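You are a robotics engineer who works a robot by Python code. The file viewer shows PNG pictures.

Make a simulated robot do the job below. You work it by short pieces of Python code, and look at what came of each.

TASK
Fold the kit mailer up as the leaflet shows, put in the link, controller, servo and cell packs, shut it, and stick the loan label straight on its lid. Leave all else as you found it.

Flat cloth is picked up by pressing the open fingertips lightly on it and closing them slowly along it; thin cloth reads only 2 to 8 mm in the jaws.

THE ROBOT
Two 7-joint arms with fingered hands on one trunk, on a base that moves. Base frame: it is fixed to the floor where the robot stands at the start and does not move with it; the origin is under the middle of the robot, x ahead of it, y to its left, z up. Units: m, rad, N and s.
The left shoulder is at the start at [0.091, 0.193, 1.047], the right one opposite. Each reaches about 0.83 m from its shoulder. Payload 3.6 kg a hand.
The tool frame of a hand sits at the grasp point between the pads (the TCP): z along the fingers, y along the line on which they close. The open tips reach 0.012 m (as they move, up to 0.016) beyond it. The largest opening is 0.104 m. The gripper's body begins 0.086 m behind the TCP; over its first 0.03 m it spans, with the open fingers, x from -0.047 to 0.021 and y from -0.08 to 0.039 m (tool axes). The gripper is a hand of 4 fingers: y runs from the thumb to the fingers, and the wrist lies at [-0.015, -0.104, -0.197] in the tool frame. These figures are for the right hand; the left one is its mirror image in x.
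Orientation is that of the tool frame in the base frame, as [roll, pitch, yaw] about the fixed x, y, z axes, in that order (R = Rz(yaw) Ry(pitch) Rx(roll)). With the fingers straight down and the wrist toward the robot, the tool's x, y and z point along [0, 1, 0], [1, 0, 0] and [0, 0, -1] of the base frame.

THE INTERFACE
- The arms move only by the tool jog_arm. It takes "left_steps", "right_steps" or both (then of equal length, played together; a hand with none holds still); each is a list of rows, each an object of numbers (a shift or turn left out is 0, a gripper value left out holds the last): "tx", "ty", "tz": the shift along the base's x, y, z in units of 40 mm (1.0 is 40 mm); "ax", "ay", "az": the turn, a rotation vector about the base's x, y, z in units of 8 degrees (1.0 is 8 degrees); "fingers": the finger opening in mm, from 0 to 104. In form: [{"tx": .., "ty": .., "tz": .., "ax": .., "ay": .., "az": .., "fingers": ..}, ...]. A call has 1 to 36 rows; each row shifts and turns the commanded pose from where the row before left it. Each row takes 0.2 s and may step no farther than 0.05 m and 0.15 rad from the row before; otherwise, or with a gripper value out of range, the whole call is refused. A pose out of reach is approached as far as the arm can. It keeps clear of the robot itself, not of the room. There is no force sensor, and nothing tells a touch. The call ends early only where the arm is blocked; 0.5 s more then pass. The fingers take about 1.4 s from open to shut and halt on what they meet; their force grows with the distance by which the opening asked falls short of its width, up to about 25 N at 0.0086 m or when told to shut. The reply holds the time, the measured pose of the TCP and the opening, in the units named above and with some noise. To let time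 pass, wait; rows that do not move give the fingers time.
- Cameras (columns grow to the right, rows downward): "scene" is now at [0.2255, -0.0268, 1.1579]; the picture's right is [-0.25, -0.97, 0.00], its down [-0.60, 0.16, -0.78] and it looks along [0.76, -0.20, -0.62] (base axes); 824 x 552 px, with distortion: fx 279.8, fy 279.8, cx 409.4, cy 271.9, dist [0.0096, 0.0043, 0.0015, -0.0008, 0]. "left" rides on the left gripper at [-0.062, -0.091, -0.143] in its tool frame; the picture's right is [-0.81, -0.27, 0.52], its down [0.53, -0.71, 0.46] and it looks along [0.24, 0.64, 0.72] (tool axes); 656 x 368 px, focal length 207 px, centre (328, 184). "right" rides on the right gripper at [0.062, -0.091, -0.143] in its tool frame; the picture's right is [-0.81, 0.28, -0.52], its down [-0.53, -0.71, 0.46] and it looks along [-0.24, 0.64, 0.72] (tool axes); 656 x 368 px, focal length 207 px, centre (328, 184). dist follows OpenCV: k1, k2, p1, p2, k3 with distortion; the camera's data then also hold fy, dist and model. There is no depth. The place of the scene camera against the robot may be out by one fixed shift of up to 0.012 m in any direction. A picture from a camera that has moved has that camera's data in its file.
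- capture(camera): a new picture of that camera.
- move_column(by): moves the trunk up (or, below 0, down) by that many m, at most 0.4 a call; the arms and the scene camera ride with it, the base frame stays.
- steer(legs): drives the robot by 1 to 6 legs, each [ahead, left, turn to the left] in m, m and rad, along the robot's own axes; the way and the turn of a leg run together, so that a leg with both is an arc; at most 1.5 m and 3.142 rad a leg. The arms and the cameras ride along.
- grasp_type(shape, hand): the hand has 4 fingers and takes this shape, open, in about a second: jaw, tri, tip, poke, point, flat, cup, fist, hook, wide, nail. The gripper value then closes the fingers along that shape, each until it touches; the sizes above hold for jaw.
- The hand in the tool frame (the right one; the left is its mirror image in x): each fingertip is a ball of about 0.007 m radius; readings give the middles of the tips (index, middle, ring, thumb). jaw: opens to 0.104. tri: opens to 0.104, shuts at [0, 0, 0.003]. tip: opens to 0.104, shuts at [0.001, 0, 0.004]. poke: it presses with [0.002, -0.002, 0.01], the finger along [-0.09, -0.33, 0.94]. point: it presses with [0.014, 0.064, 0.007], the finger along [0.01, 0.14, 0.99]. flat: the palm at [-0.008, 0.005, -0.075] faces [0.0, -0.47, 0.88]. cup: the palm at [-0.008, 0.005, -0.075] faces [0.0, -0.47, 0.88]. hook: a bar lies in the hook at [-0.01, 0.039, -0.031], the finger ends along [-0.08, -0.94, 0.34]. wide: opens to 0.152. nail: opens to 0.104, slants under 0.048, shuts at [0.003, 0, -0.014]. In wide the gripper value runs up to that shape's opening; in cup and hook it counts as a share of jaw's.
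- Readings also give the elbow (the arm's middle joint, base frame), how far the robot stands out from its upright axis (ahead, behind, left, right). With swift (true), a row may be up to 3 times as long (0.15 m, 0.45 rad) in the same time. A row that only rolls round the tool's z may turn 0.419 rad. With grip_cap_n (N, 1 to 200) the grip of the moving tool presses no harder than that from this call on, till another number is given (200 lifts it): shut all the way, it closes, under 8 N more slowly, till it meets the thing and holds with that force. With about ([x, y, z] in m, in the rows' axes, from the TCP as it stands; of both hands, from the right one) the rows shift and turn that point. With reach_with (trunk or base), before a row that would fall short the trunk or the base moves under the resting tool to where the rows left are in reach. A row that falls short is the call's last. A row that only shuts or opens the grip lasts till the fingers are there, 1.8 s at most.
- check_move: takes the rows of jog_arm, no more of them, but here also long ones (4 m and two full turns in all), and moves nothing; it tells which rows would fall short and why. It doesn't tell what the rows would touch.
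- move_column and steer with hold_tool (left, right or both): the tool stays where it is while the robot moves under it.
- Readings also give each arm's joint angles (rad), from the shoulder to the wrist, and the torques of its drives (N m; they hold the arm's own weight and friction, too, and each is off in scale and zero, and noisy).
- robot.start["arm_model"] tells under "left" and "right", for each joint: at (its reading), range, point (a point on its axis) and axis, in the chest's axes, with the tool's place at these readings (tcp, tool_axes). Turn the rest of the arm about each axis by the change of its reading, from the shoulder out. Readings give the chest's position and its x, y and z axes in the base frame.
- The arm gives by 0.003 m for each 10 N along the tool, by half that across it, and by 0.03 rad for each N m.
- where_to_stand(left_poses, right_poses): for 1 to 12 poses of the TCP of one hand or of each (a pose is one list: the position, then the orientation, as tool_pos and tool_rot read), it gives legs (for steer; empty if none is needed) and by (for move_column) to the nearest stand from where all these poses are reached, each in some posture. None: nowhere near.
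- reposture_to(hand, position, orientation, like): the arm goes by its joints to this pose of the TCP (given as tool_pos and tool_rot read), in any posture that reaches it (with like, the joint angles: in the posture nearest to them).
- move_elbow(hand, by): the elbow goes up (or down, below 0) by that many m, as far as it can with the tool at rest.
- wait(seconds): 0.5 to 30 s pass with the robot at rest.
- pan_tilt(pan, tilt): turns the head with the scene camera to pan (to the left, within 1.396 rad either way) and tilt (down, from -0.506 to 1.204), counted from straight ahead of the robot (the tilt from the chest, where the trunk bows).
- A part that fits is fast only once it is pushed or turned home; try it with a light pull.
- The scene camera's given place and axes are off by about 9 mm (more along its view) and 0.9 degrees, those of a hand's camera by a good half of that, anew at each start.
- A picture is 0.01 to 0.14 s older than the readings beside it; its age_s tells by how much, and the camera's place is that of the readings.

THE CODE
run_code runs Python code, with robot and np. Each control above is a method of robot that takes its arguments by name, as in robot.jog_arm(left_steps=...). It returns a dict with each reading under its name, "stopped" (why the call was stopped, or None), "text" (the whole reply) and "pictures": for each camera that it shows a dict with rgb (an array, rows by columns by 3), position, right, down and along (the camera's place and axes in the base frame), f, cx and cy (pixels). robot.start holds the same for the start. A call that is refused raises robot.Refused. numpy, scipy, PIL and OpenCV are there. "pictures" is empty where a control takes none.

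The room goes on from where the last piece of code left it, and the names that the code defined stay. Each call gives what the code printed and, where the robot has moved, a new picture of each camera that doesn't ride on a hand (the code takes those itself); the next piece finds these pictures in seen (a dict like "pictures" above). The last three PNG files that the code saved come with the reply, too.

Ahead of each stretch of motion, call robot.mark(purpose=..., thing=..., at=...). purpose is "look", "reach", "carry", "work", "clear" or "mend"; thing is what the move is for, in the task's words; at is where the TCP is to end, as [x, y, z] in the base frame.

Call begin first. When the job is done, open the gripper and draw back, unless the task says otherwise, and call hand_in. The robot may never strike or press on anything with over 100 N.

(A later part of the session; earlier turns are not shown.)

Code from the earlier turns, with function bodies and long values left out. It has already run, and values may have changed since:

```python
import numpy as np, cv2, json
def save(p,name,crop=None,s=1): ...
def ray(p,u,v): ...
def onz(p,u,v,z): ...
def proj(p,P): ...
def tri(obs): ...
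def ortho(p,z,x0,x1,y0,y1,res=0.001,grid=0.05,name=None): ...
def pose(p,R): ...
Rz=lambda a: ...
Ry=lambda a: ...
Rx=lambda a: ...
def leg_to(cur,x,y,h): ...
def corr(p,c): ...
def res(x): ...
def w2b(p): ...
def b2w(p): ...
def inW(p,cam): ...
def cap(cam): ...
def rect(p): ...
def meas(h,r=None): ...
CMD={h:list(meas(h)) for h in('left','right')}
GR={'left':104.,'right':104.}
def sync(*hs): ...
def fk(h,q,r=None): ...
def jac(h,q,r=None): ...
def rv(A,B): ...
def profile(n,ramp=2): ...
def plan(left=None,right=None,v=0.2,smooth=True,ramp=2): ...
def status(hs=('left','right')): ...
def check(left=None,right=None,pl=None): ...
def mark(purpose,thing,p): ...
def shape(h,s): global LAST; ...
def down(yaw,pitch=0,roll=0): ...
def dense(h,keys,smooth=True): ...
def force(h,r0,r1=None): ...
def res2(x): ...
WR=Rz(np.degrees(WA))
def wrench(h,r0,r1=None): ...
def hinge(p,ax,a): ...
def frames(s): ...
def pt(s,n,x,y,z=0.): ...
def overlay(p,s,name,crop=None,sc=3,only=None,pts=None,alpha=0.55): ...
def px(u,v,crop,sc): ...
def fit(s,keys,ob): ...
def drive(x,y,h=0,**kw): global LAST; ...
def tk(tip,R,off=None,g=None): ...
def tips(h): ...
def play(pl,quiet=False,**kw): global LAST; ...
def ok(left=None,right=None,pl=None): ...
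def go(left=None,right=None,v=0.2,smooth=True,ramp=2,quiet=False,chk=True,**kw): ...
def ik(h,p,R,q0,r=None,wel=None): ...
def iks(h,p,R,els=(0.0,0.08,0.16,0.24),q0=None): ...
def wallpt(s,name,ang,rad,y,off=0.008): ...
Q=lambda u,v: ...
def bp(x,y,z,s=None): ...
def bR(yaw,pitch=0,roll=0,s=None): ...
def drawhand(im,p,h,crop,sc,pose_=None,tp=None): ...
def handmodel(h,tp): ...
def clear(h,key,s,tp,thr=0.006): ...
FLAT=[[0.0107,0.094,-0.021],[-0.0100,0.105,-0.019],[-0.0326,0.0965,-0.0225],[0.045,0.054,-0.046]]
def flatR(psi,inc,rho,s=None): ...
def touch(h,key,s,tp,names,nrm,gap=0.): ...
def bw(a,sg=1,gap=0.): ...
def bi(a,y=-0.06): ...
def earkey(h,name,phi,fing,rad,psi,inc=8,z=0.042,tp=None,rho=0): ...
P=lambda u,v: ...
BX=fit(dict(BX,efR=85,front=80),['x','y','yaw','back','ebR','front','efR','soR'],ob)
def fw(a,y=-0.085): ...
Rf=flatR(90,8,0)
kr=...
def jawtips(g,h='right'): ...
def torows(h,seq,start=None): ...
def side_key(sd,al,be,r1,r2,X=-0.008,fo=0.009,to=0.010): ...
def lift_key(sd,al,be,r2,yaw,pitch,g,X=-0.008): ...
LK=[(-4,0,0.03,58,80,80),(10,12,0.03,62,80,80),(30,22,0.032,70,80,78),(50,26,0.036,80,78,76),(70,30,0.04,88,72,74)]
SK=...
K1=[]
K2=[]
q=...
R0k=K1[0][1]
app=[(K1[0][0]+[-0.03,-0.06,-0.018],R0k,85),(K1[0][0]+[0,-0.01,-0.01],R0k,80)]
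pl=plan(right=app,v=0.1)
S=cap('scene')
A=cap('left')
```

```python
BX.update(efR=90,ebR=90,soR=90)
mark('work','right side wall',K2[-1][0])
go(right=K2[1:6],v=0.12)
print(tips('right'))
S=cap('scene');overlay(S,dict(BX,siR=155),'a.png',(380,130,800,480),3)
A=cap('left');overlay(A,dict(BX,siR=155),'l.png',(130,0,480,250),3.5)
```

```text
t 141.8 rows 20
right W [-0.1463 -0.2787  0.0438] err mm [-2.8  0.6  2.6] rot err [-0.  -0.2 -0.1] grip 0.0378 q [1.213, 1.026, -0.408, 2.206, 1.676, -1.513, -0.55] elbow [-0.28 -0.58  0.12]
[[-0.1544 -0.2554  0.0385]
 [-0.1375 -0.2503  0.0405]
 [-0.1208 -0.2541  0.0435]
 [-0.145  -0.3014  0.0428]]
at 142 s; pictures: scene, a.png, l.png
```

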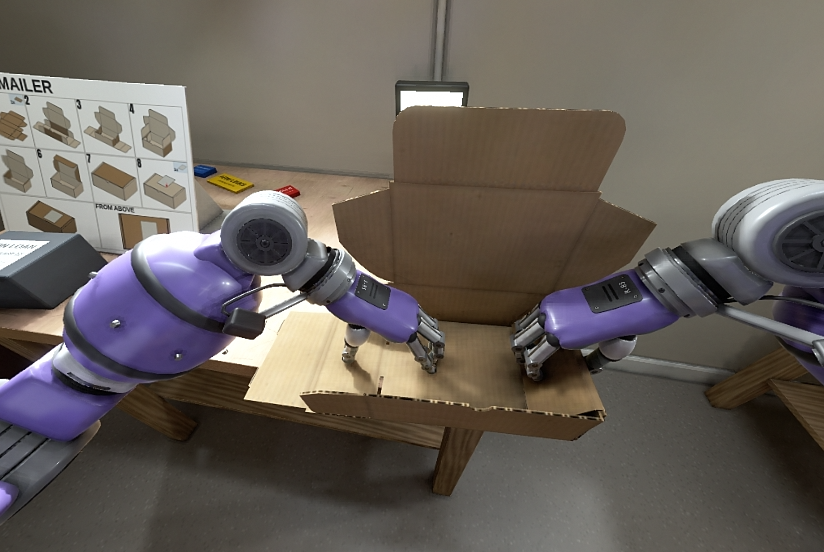

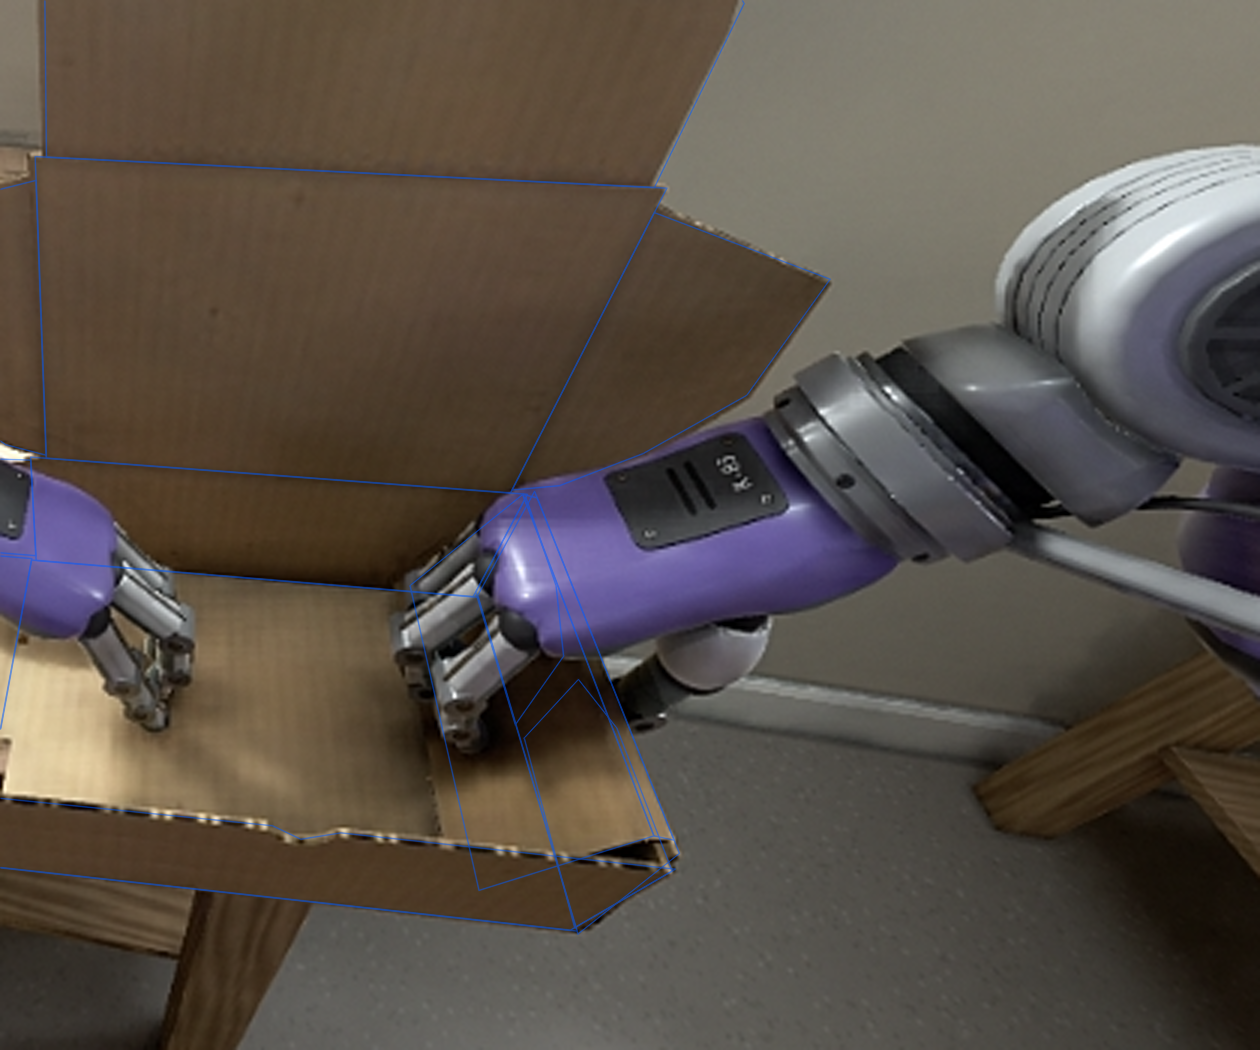

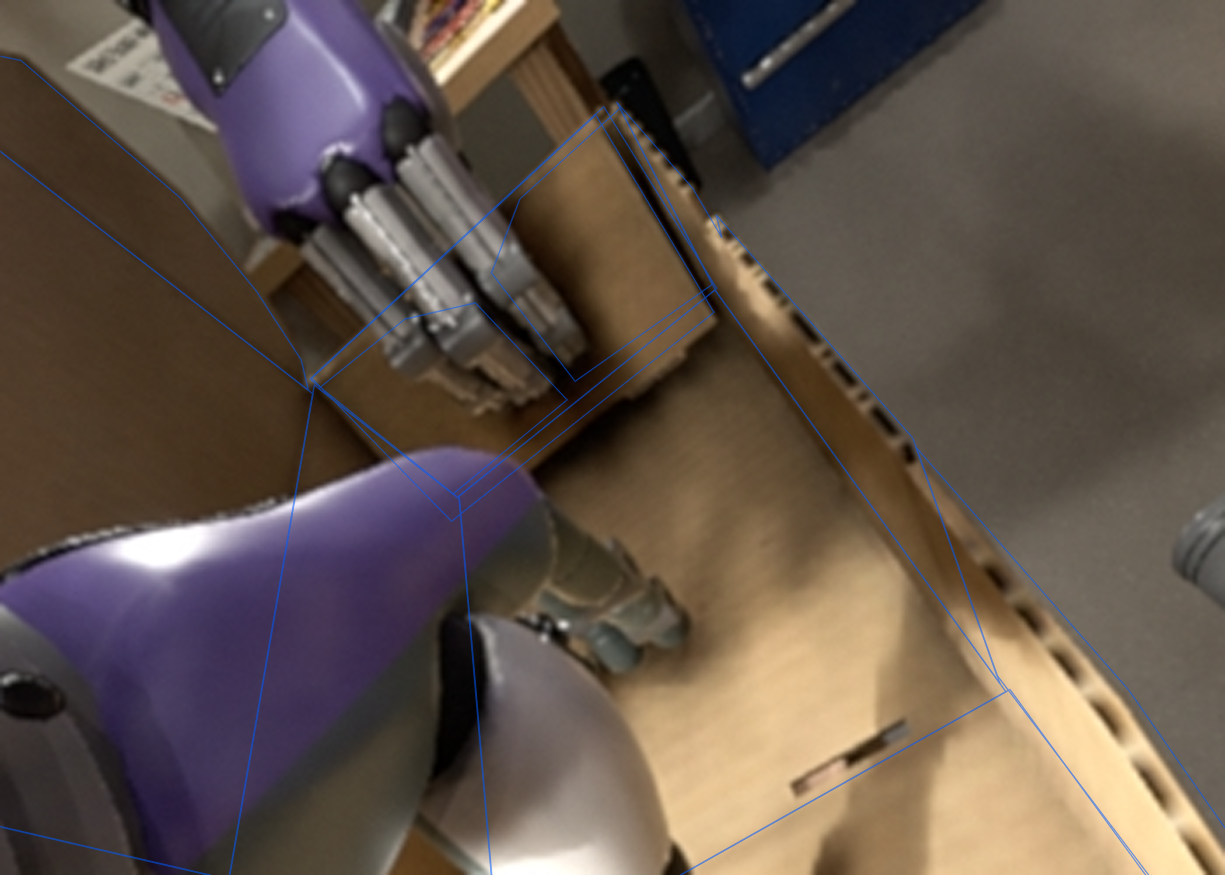

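```python
k=K2[-1]
go(right=[(K2[6][0]+[0,0,-0.004],K2[6][1],K2[6][2]),(k[0]+[0,0,-0.007],k[1],9)],v=0.05)
print(tips('right'))
LAST=robot.jog_arm(right_steps=[dict(fingers=0)]);GR['right']=0.
status(['right']);print(tips('right'))
S=cap('scene');overlay(S,None,'a.png',(480,250,660,450),6)
A=cap('left');overlay(A,None,'l.png',(180,0,400,180),6)
```

```text
t 143.2 rows 4
right W [-0.1447 -0.2873  0.0368] err mm [-2.   2.7  8.8] rot err [ 0.7 -0.4  0.4] grip 0.0271 q [1.21, 1.037, -0.419, 2.201, 1.662, -1.525, -0.572] elbow [-0.28 -0.59  0.12]
[[-0.1528 -0.2699  0.0323]
 [-0.1348 -0.2663  0.0333]
 [-0.1184 -0.2665  0.035 ]
 [-0.1443 -0.3018  0.0366]]
right W [-0.1458 -0.2861  0.0372] err mm [-3.1  3.9  9.2] rot err [ 0.8 -0.4  0.4] grip 0.0262 q [1.208, 1.038, -0.417, 2.199, 1.663, -1.524, -0.574] elbow [-0.28 -0.59  0.12]
[[-0.1539 -0.2687  0.0327]
 [-0.1367 -0.2653  0.0334]
 [-0.1195 -0.2653  0.0354]
 [-0.1457 -0.3002  0.0373]]
at 144 s; pictures: scene, a.png, l.png
```

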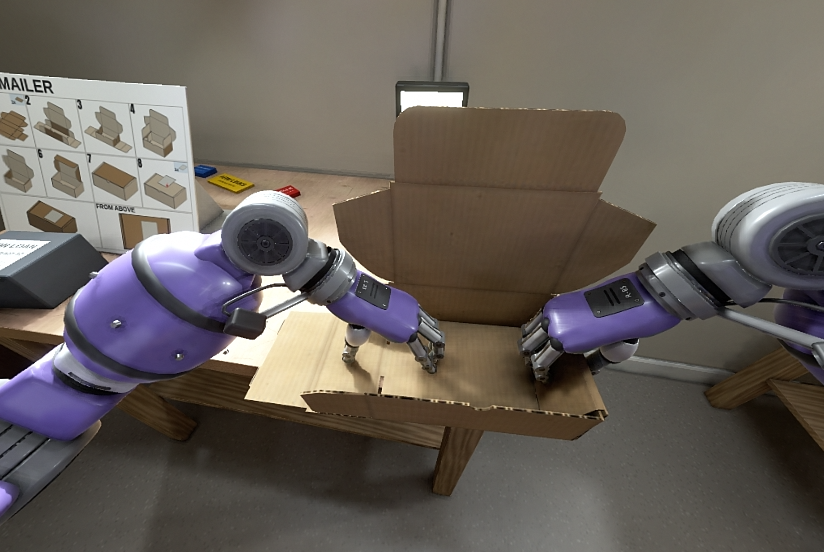

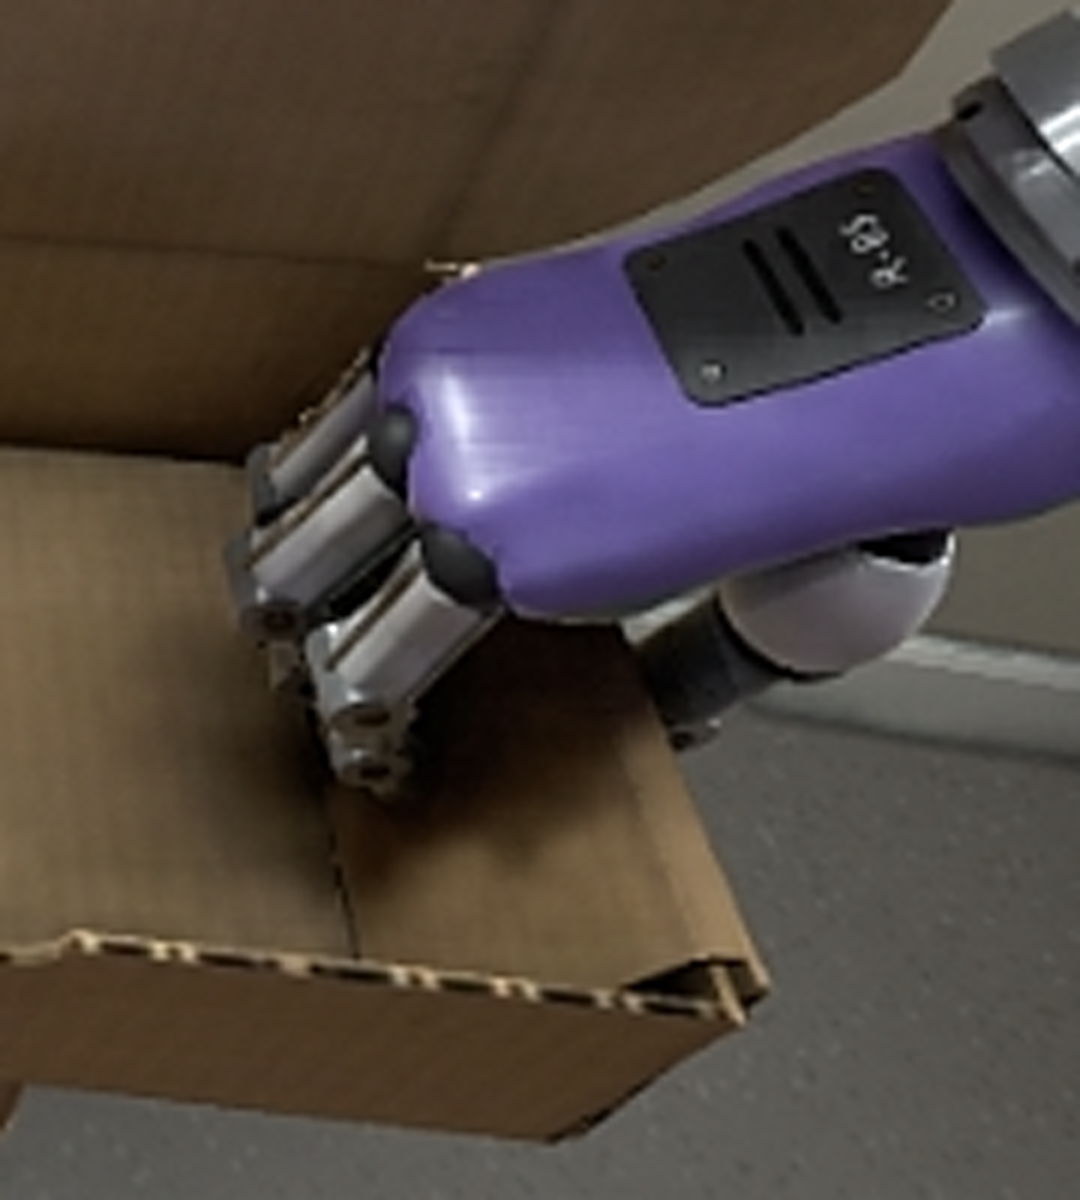

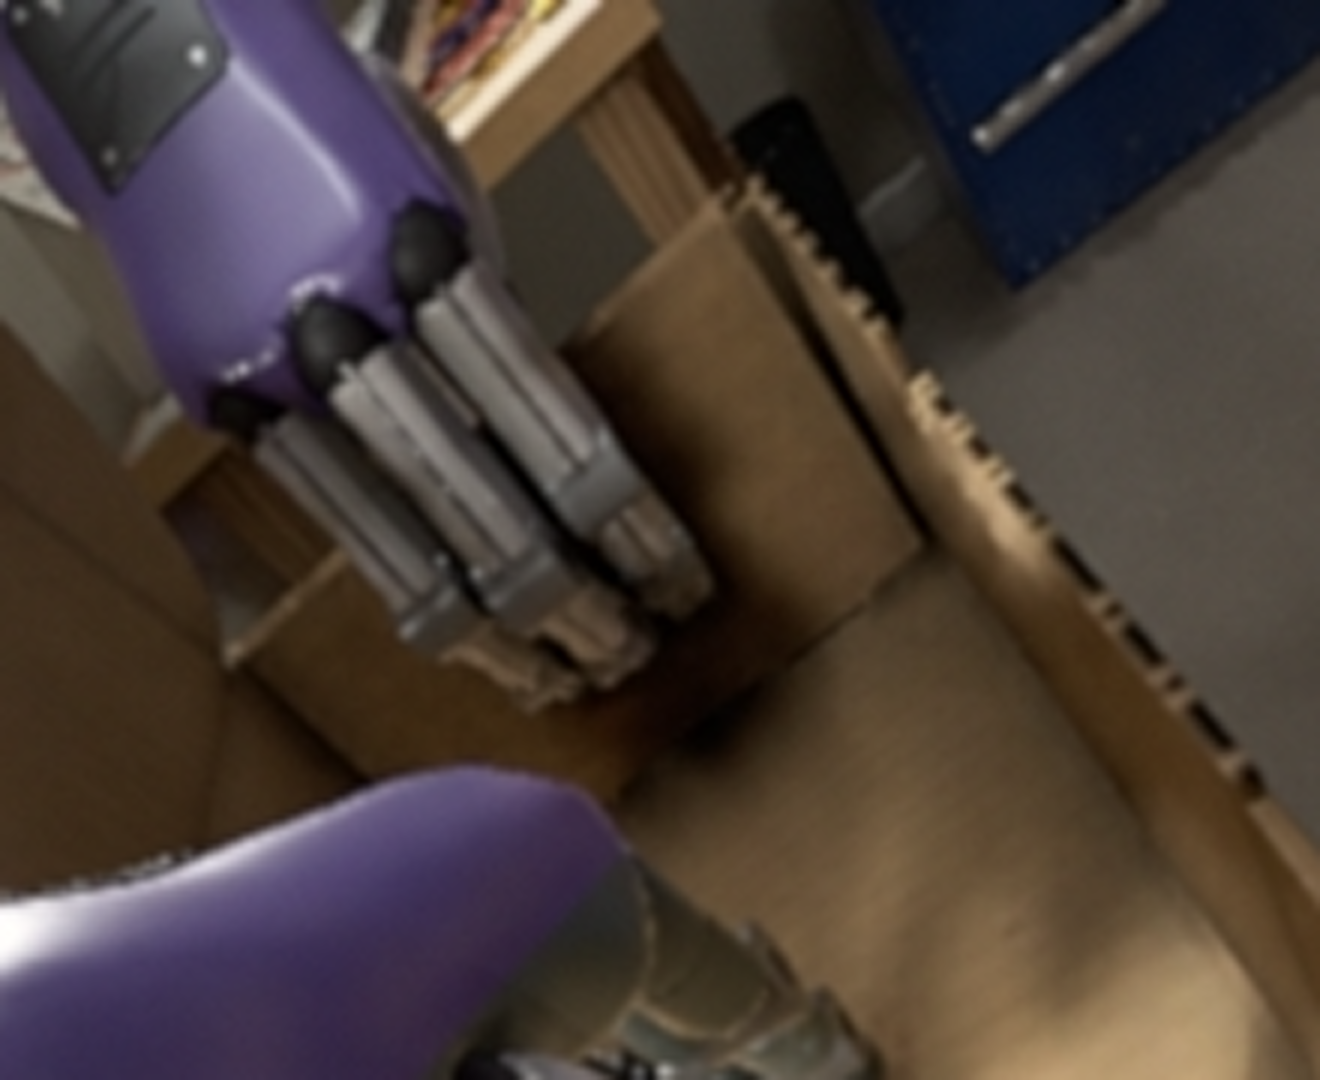

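```python
k=K2[-1]
go(right=[(CMD['right'][0]+[0,0,0.010],bR(90,4),0)],v=0.04,ramp=0)
print(tips('right'))
S=cap('scene');overlay(S,None,'a.png',(480,250,660,450),6)
A=cap('left');overlay(A,None,'l.png',(180,0,400,180),6)
```

```text
t 145.9 rows 7
right W [-0.1448 -0.291   0.0387] err mm [-2.1 -1.   0.7] rot err [-0.4  0.1 -0. ] grip 0.0161 q [1.075, 1.108, -0.323, 2.173, 1.775, -1.398, -0.688] elbow [-0.31 -0.6   0.13]
[[-0.1499 -0.28    0.0368]
 [-0.1349 -0.2775  0.0391]
 [-0.1186 -0.2755  0.0408]
 [-0.1446 -0.2982  0.0376]]
at 147 s; pictures: scene, a.png, l.png
```

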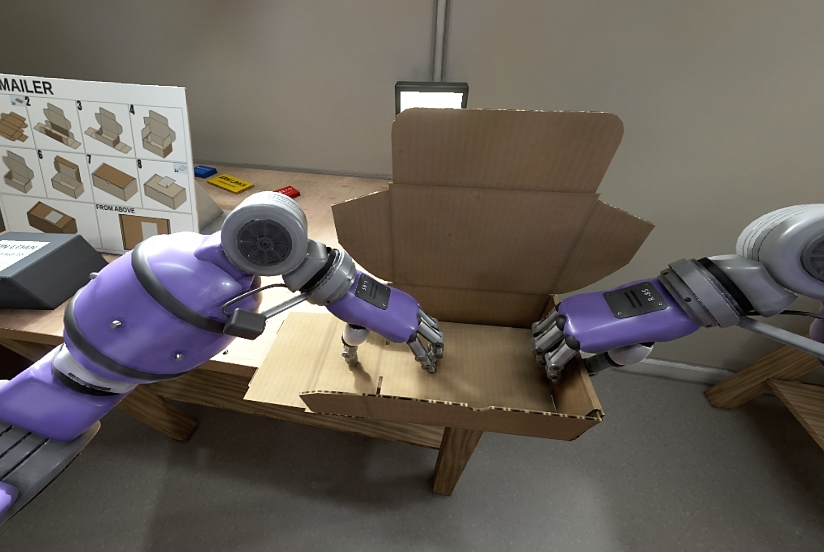

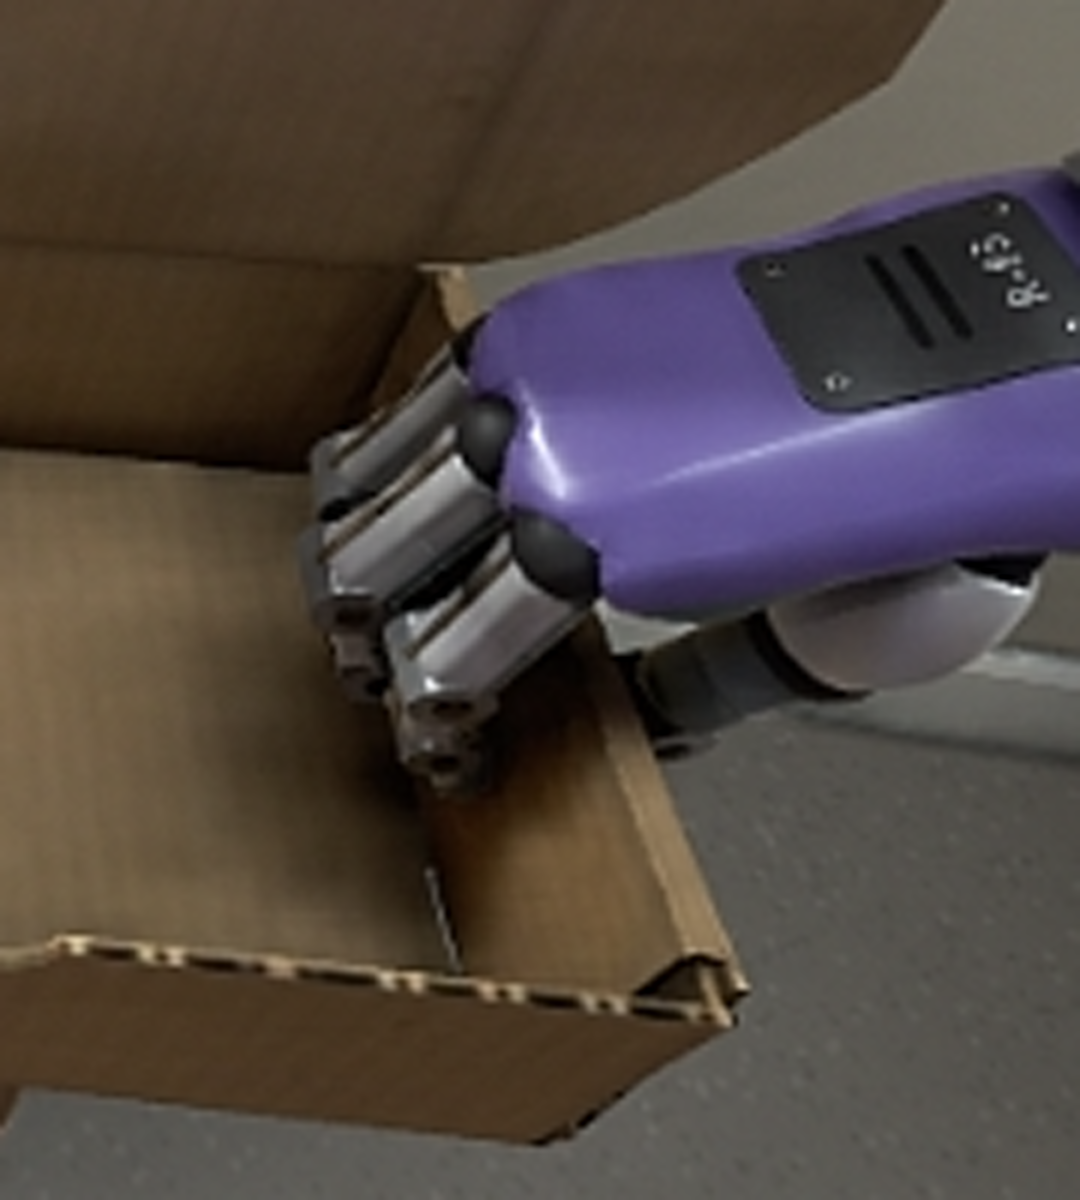

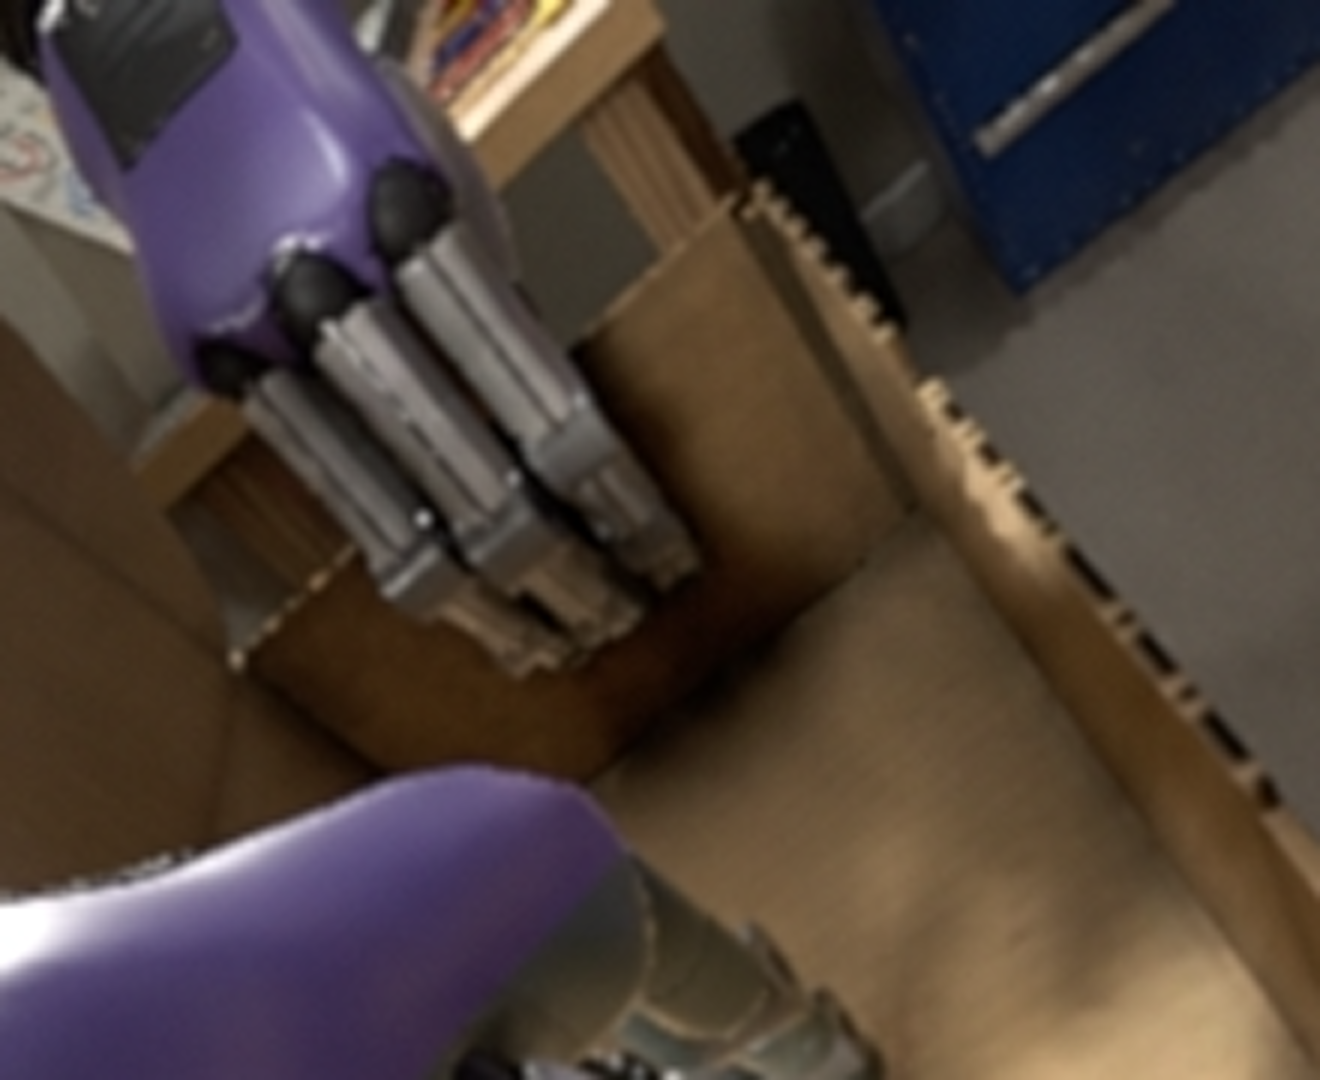

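```python
go(right=[(CMD['right'][0]+[0,0,-0.003],bR(90,-1),0)],v=0.04,ramp=0)
print(tips('right'))
go(right=[(CMD['right'][0]+[0,0.008,0.003],bR(90,0),36)],v=0.05,ramp=0)
print(tips('right'))
S=cap('scene');overlay(S,None,'a.png',(480,250,660,450),6)
A=cap('left');overlay(A,None,'l.png',(180,0,400,180),6)
```

```text
t 149.7 rows 4
right W [-0.1448 -0.2905  0.0387] err mm [-2.1 -0.5  3.7] rot err [ 0.3 -0.1  0.1] grip 0.0122 q [1.154, 1.08, -0.382, 2.189, 1.714, -1.461, -0.623] elbow [-0.3  -0.59  0.13]
[[-0.151  -0.2796  0.0365]
 [-0.1343 -0.2778  0.0375]
 [-0.119  -0.2764  0.04  ]
 [-0.1439 -0.2987  0.0378]]
t 150.7 rows 2
right W [-0.1459 -0.2839  0.04  ] err mm [-3.2 -1.9  2. ] rot err [ 0.1 -0.3  0.1] grip 0.0215 q [1.164, 1.063, -0.391, 2.197, 1.705, -1.457, -0.604] elbow [-0.3  -0.59  0.13]
[[-0.1525 -0.2708  0.0371]
 [-0.1357 -0.2681  0.0393]
 [-0.1193 -0.2667  0.0414]
 [-0.1448 -0.301   0.0378]]
at 151 s; pictures: scene, a.png, l.png
```

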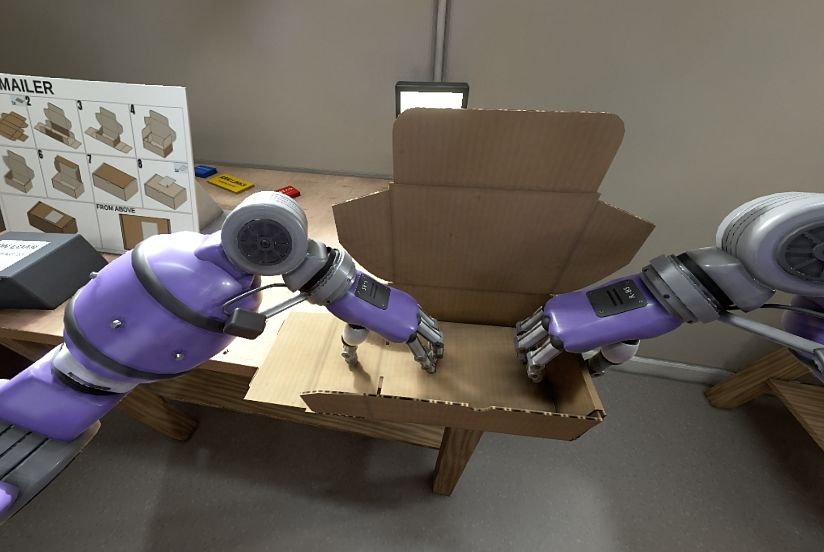

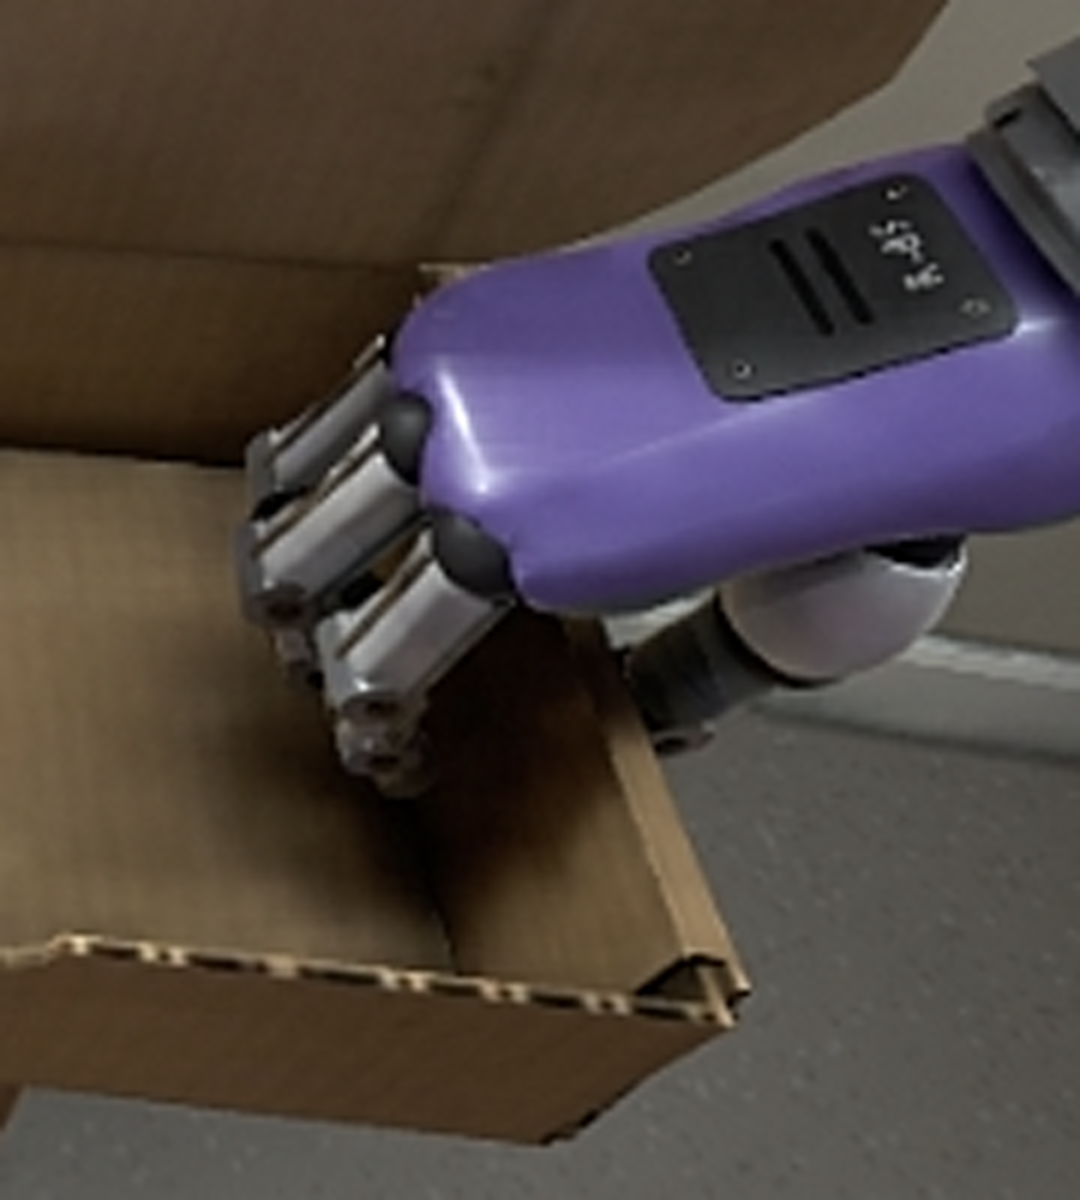

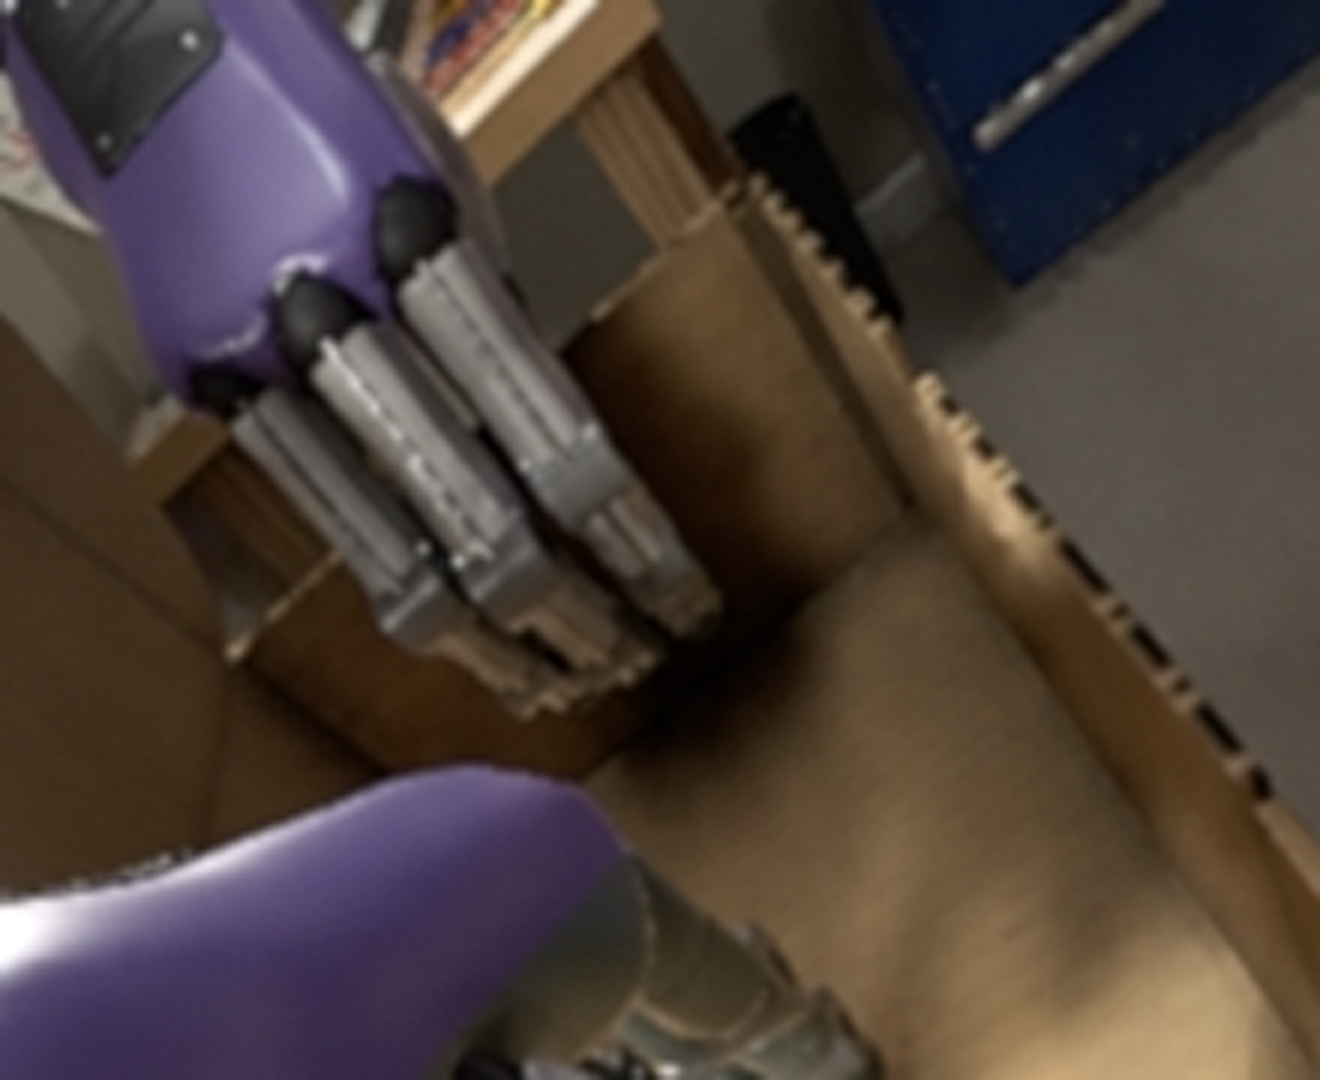

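```python
BX.update(siR=180)
pg=bp(-0.008,-0.1125,0.040)
mark('clear','kit mailer: left hand out',[-0.27,0.19,0.09])
pl_=CMD['left'][0].copy()
go(right=[(pg,bR(90,0),0)],left=[(pl_+[0,0,0.03],None,96),(pl_+[-0.005,0.07,0.08],bR(-85,8)),(pl_+[-0.04,0.17,0.085],bR(-78,15)),([-0.30,0.19,0.06],down(-62,22),104)])
BN=dict(BX,x=-0.135,y=-0.12,yaw=25)
keys=[]
for f in(0.33,0.66,1):
    s={k:BX[k]+f*(BN[k]-BX[k]) for k in('x','y','yaw')};keys.append((bp(-0.008,-0.1125,0.0395,s),bR(90,0,0,s),0))
mark('carry','kit mailer',keys[-1][0])
go(right=keys,v=0.12)
BX=BN
S=cap('scene');overlay(S,BX,'a.png',(150,60,750,500),2.3)
```

```text
t 154.3 rows 12
left W [-0.2998  0.1917  0.0589] err mm [ 0.2  1.7 -1.1] rot err [-0.2 -0.   0.3] grip 0.0977 q [0.201, 0.864, 0.817, 2.091, 2.061, -1.618, -0.99] elbow [-0.62  0.27  0.07]
right W [-0.1441 -0.2883  0.04  ] err mm [-1.3  0.4 -0. ] rot err [ 0.2 -0.2  0.1] grip 0.0127 q [1.152, 1.079, -0.375, 2.19, 1.724, -1.454, -0.623] elbow [-0.3  -0.59  0.13]
t 156.5 rows 8
right W [-0.097  -0.2257  0.0402] err mm [-2.3 -0.4  0.7] rot err [-0.  -0.1  0.1] grip 0.0115 q [1.473, 0.724, -0.613, 1.848, 1.698, -1.717, -0.894] elbow [-0.21 -0.5   0.11]
at 157 s; pictures: scene, a.png
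```

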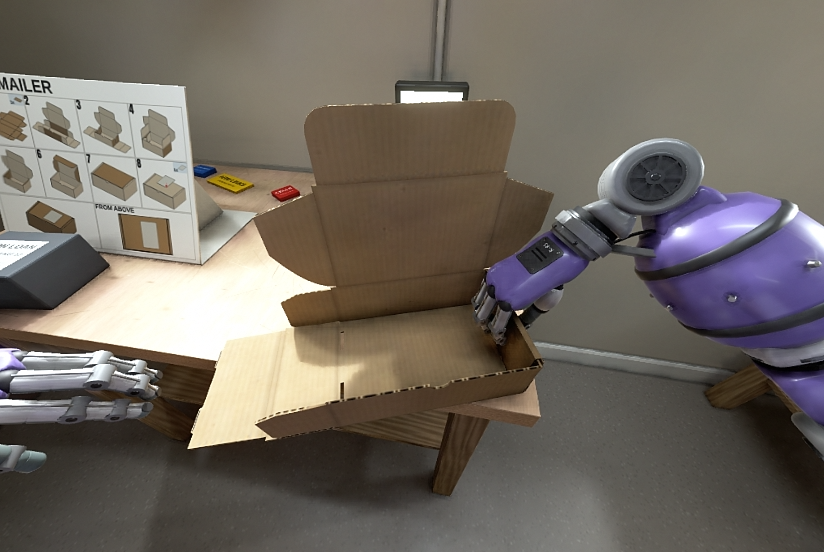

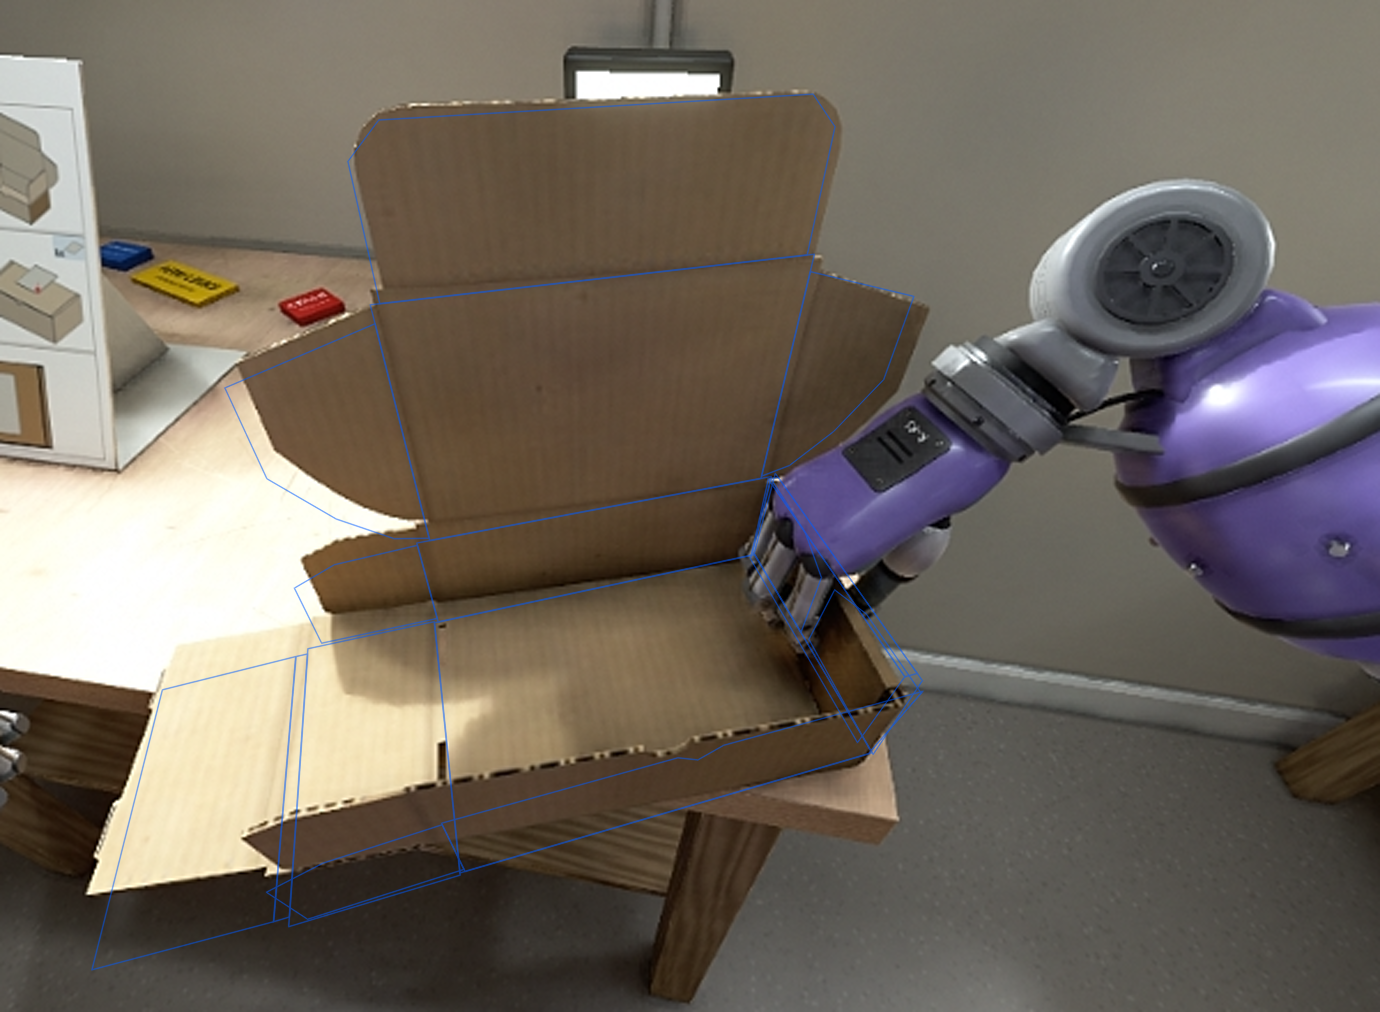

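```python
pc=CMD['right'][0].copy();Rc=Rz(6)@CMD['right'][1]
go(right=[(pc+[-0.006,0,0],Rc,0)],v=0.06,ramp=0,quiet=True)
pc=CMD['right'][0].copy()
mark('clear','right side wall',bp(-0.004,-0.06,0.11))
LAST=robot.jog_arm(right_steps=[dict(fingers=48)]);GR['right']=48.
go(right=[(pc+[0,0,0.04],bR(90,0),50),(pc+[-0.002,0.006,0.068],None,54),(bp(-0.004,-0.07,0.11),bR(80,-2),58)],v=0.16)
S=cap('scene');overlay(S,BX,'a.png',(150,60,750,500),2.3)
B=cap('right');overlay(B,BX,'r.png',sc=2)
```

```text
t 163.6 rows 7
right W [-0.1109 -0.184   0.1111] err mm [-1.9  1.1  1.1] rot err [ 0.2 -0.1  0.2] grip 0.0576 q [1.686, 0.675, -0.688, 1.946, 1.709, -1.679, -0.504] elbow [-0.18 -0.48  0.15]
at 164 s; pictures: scene, a.png, r.png
```

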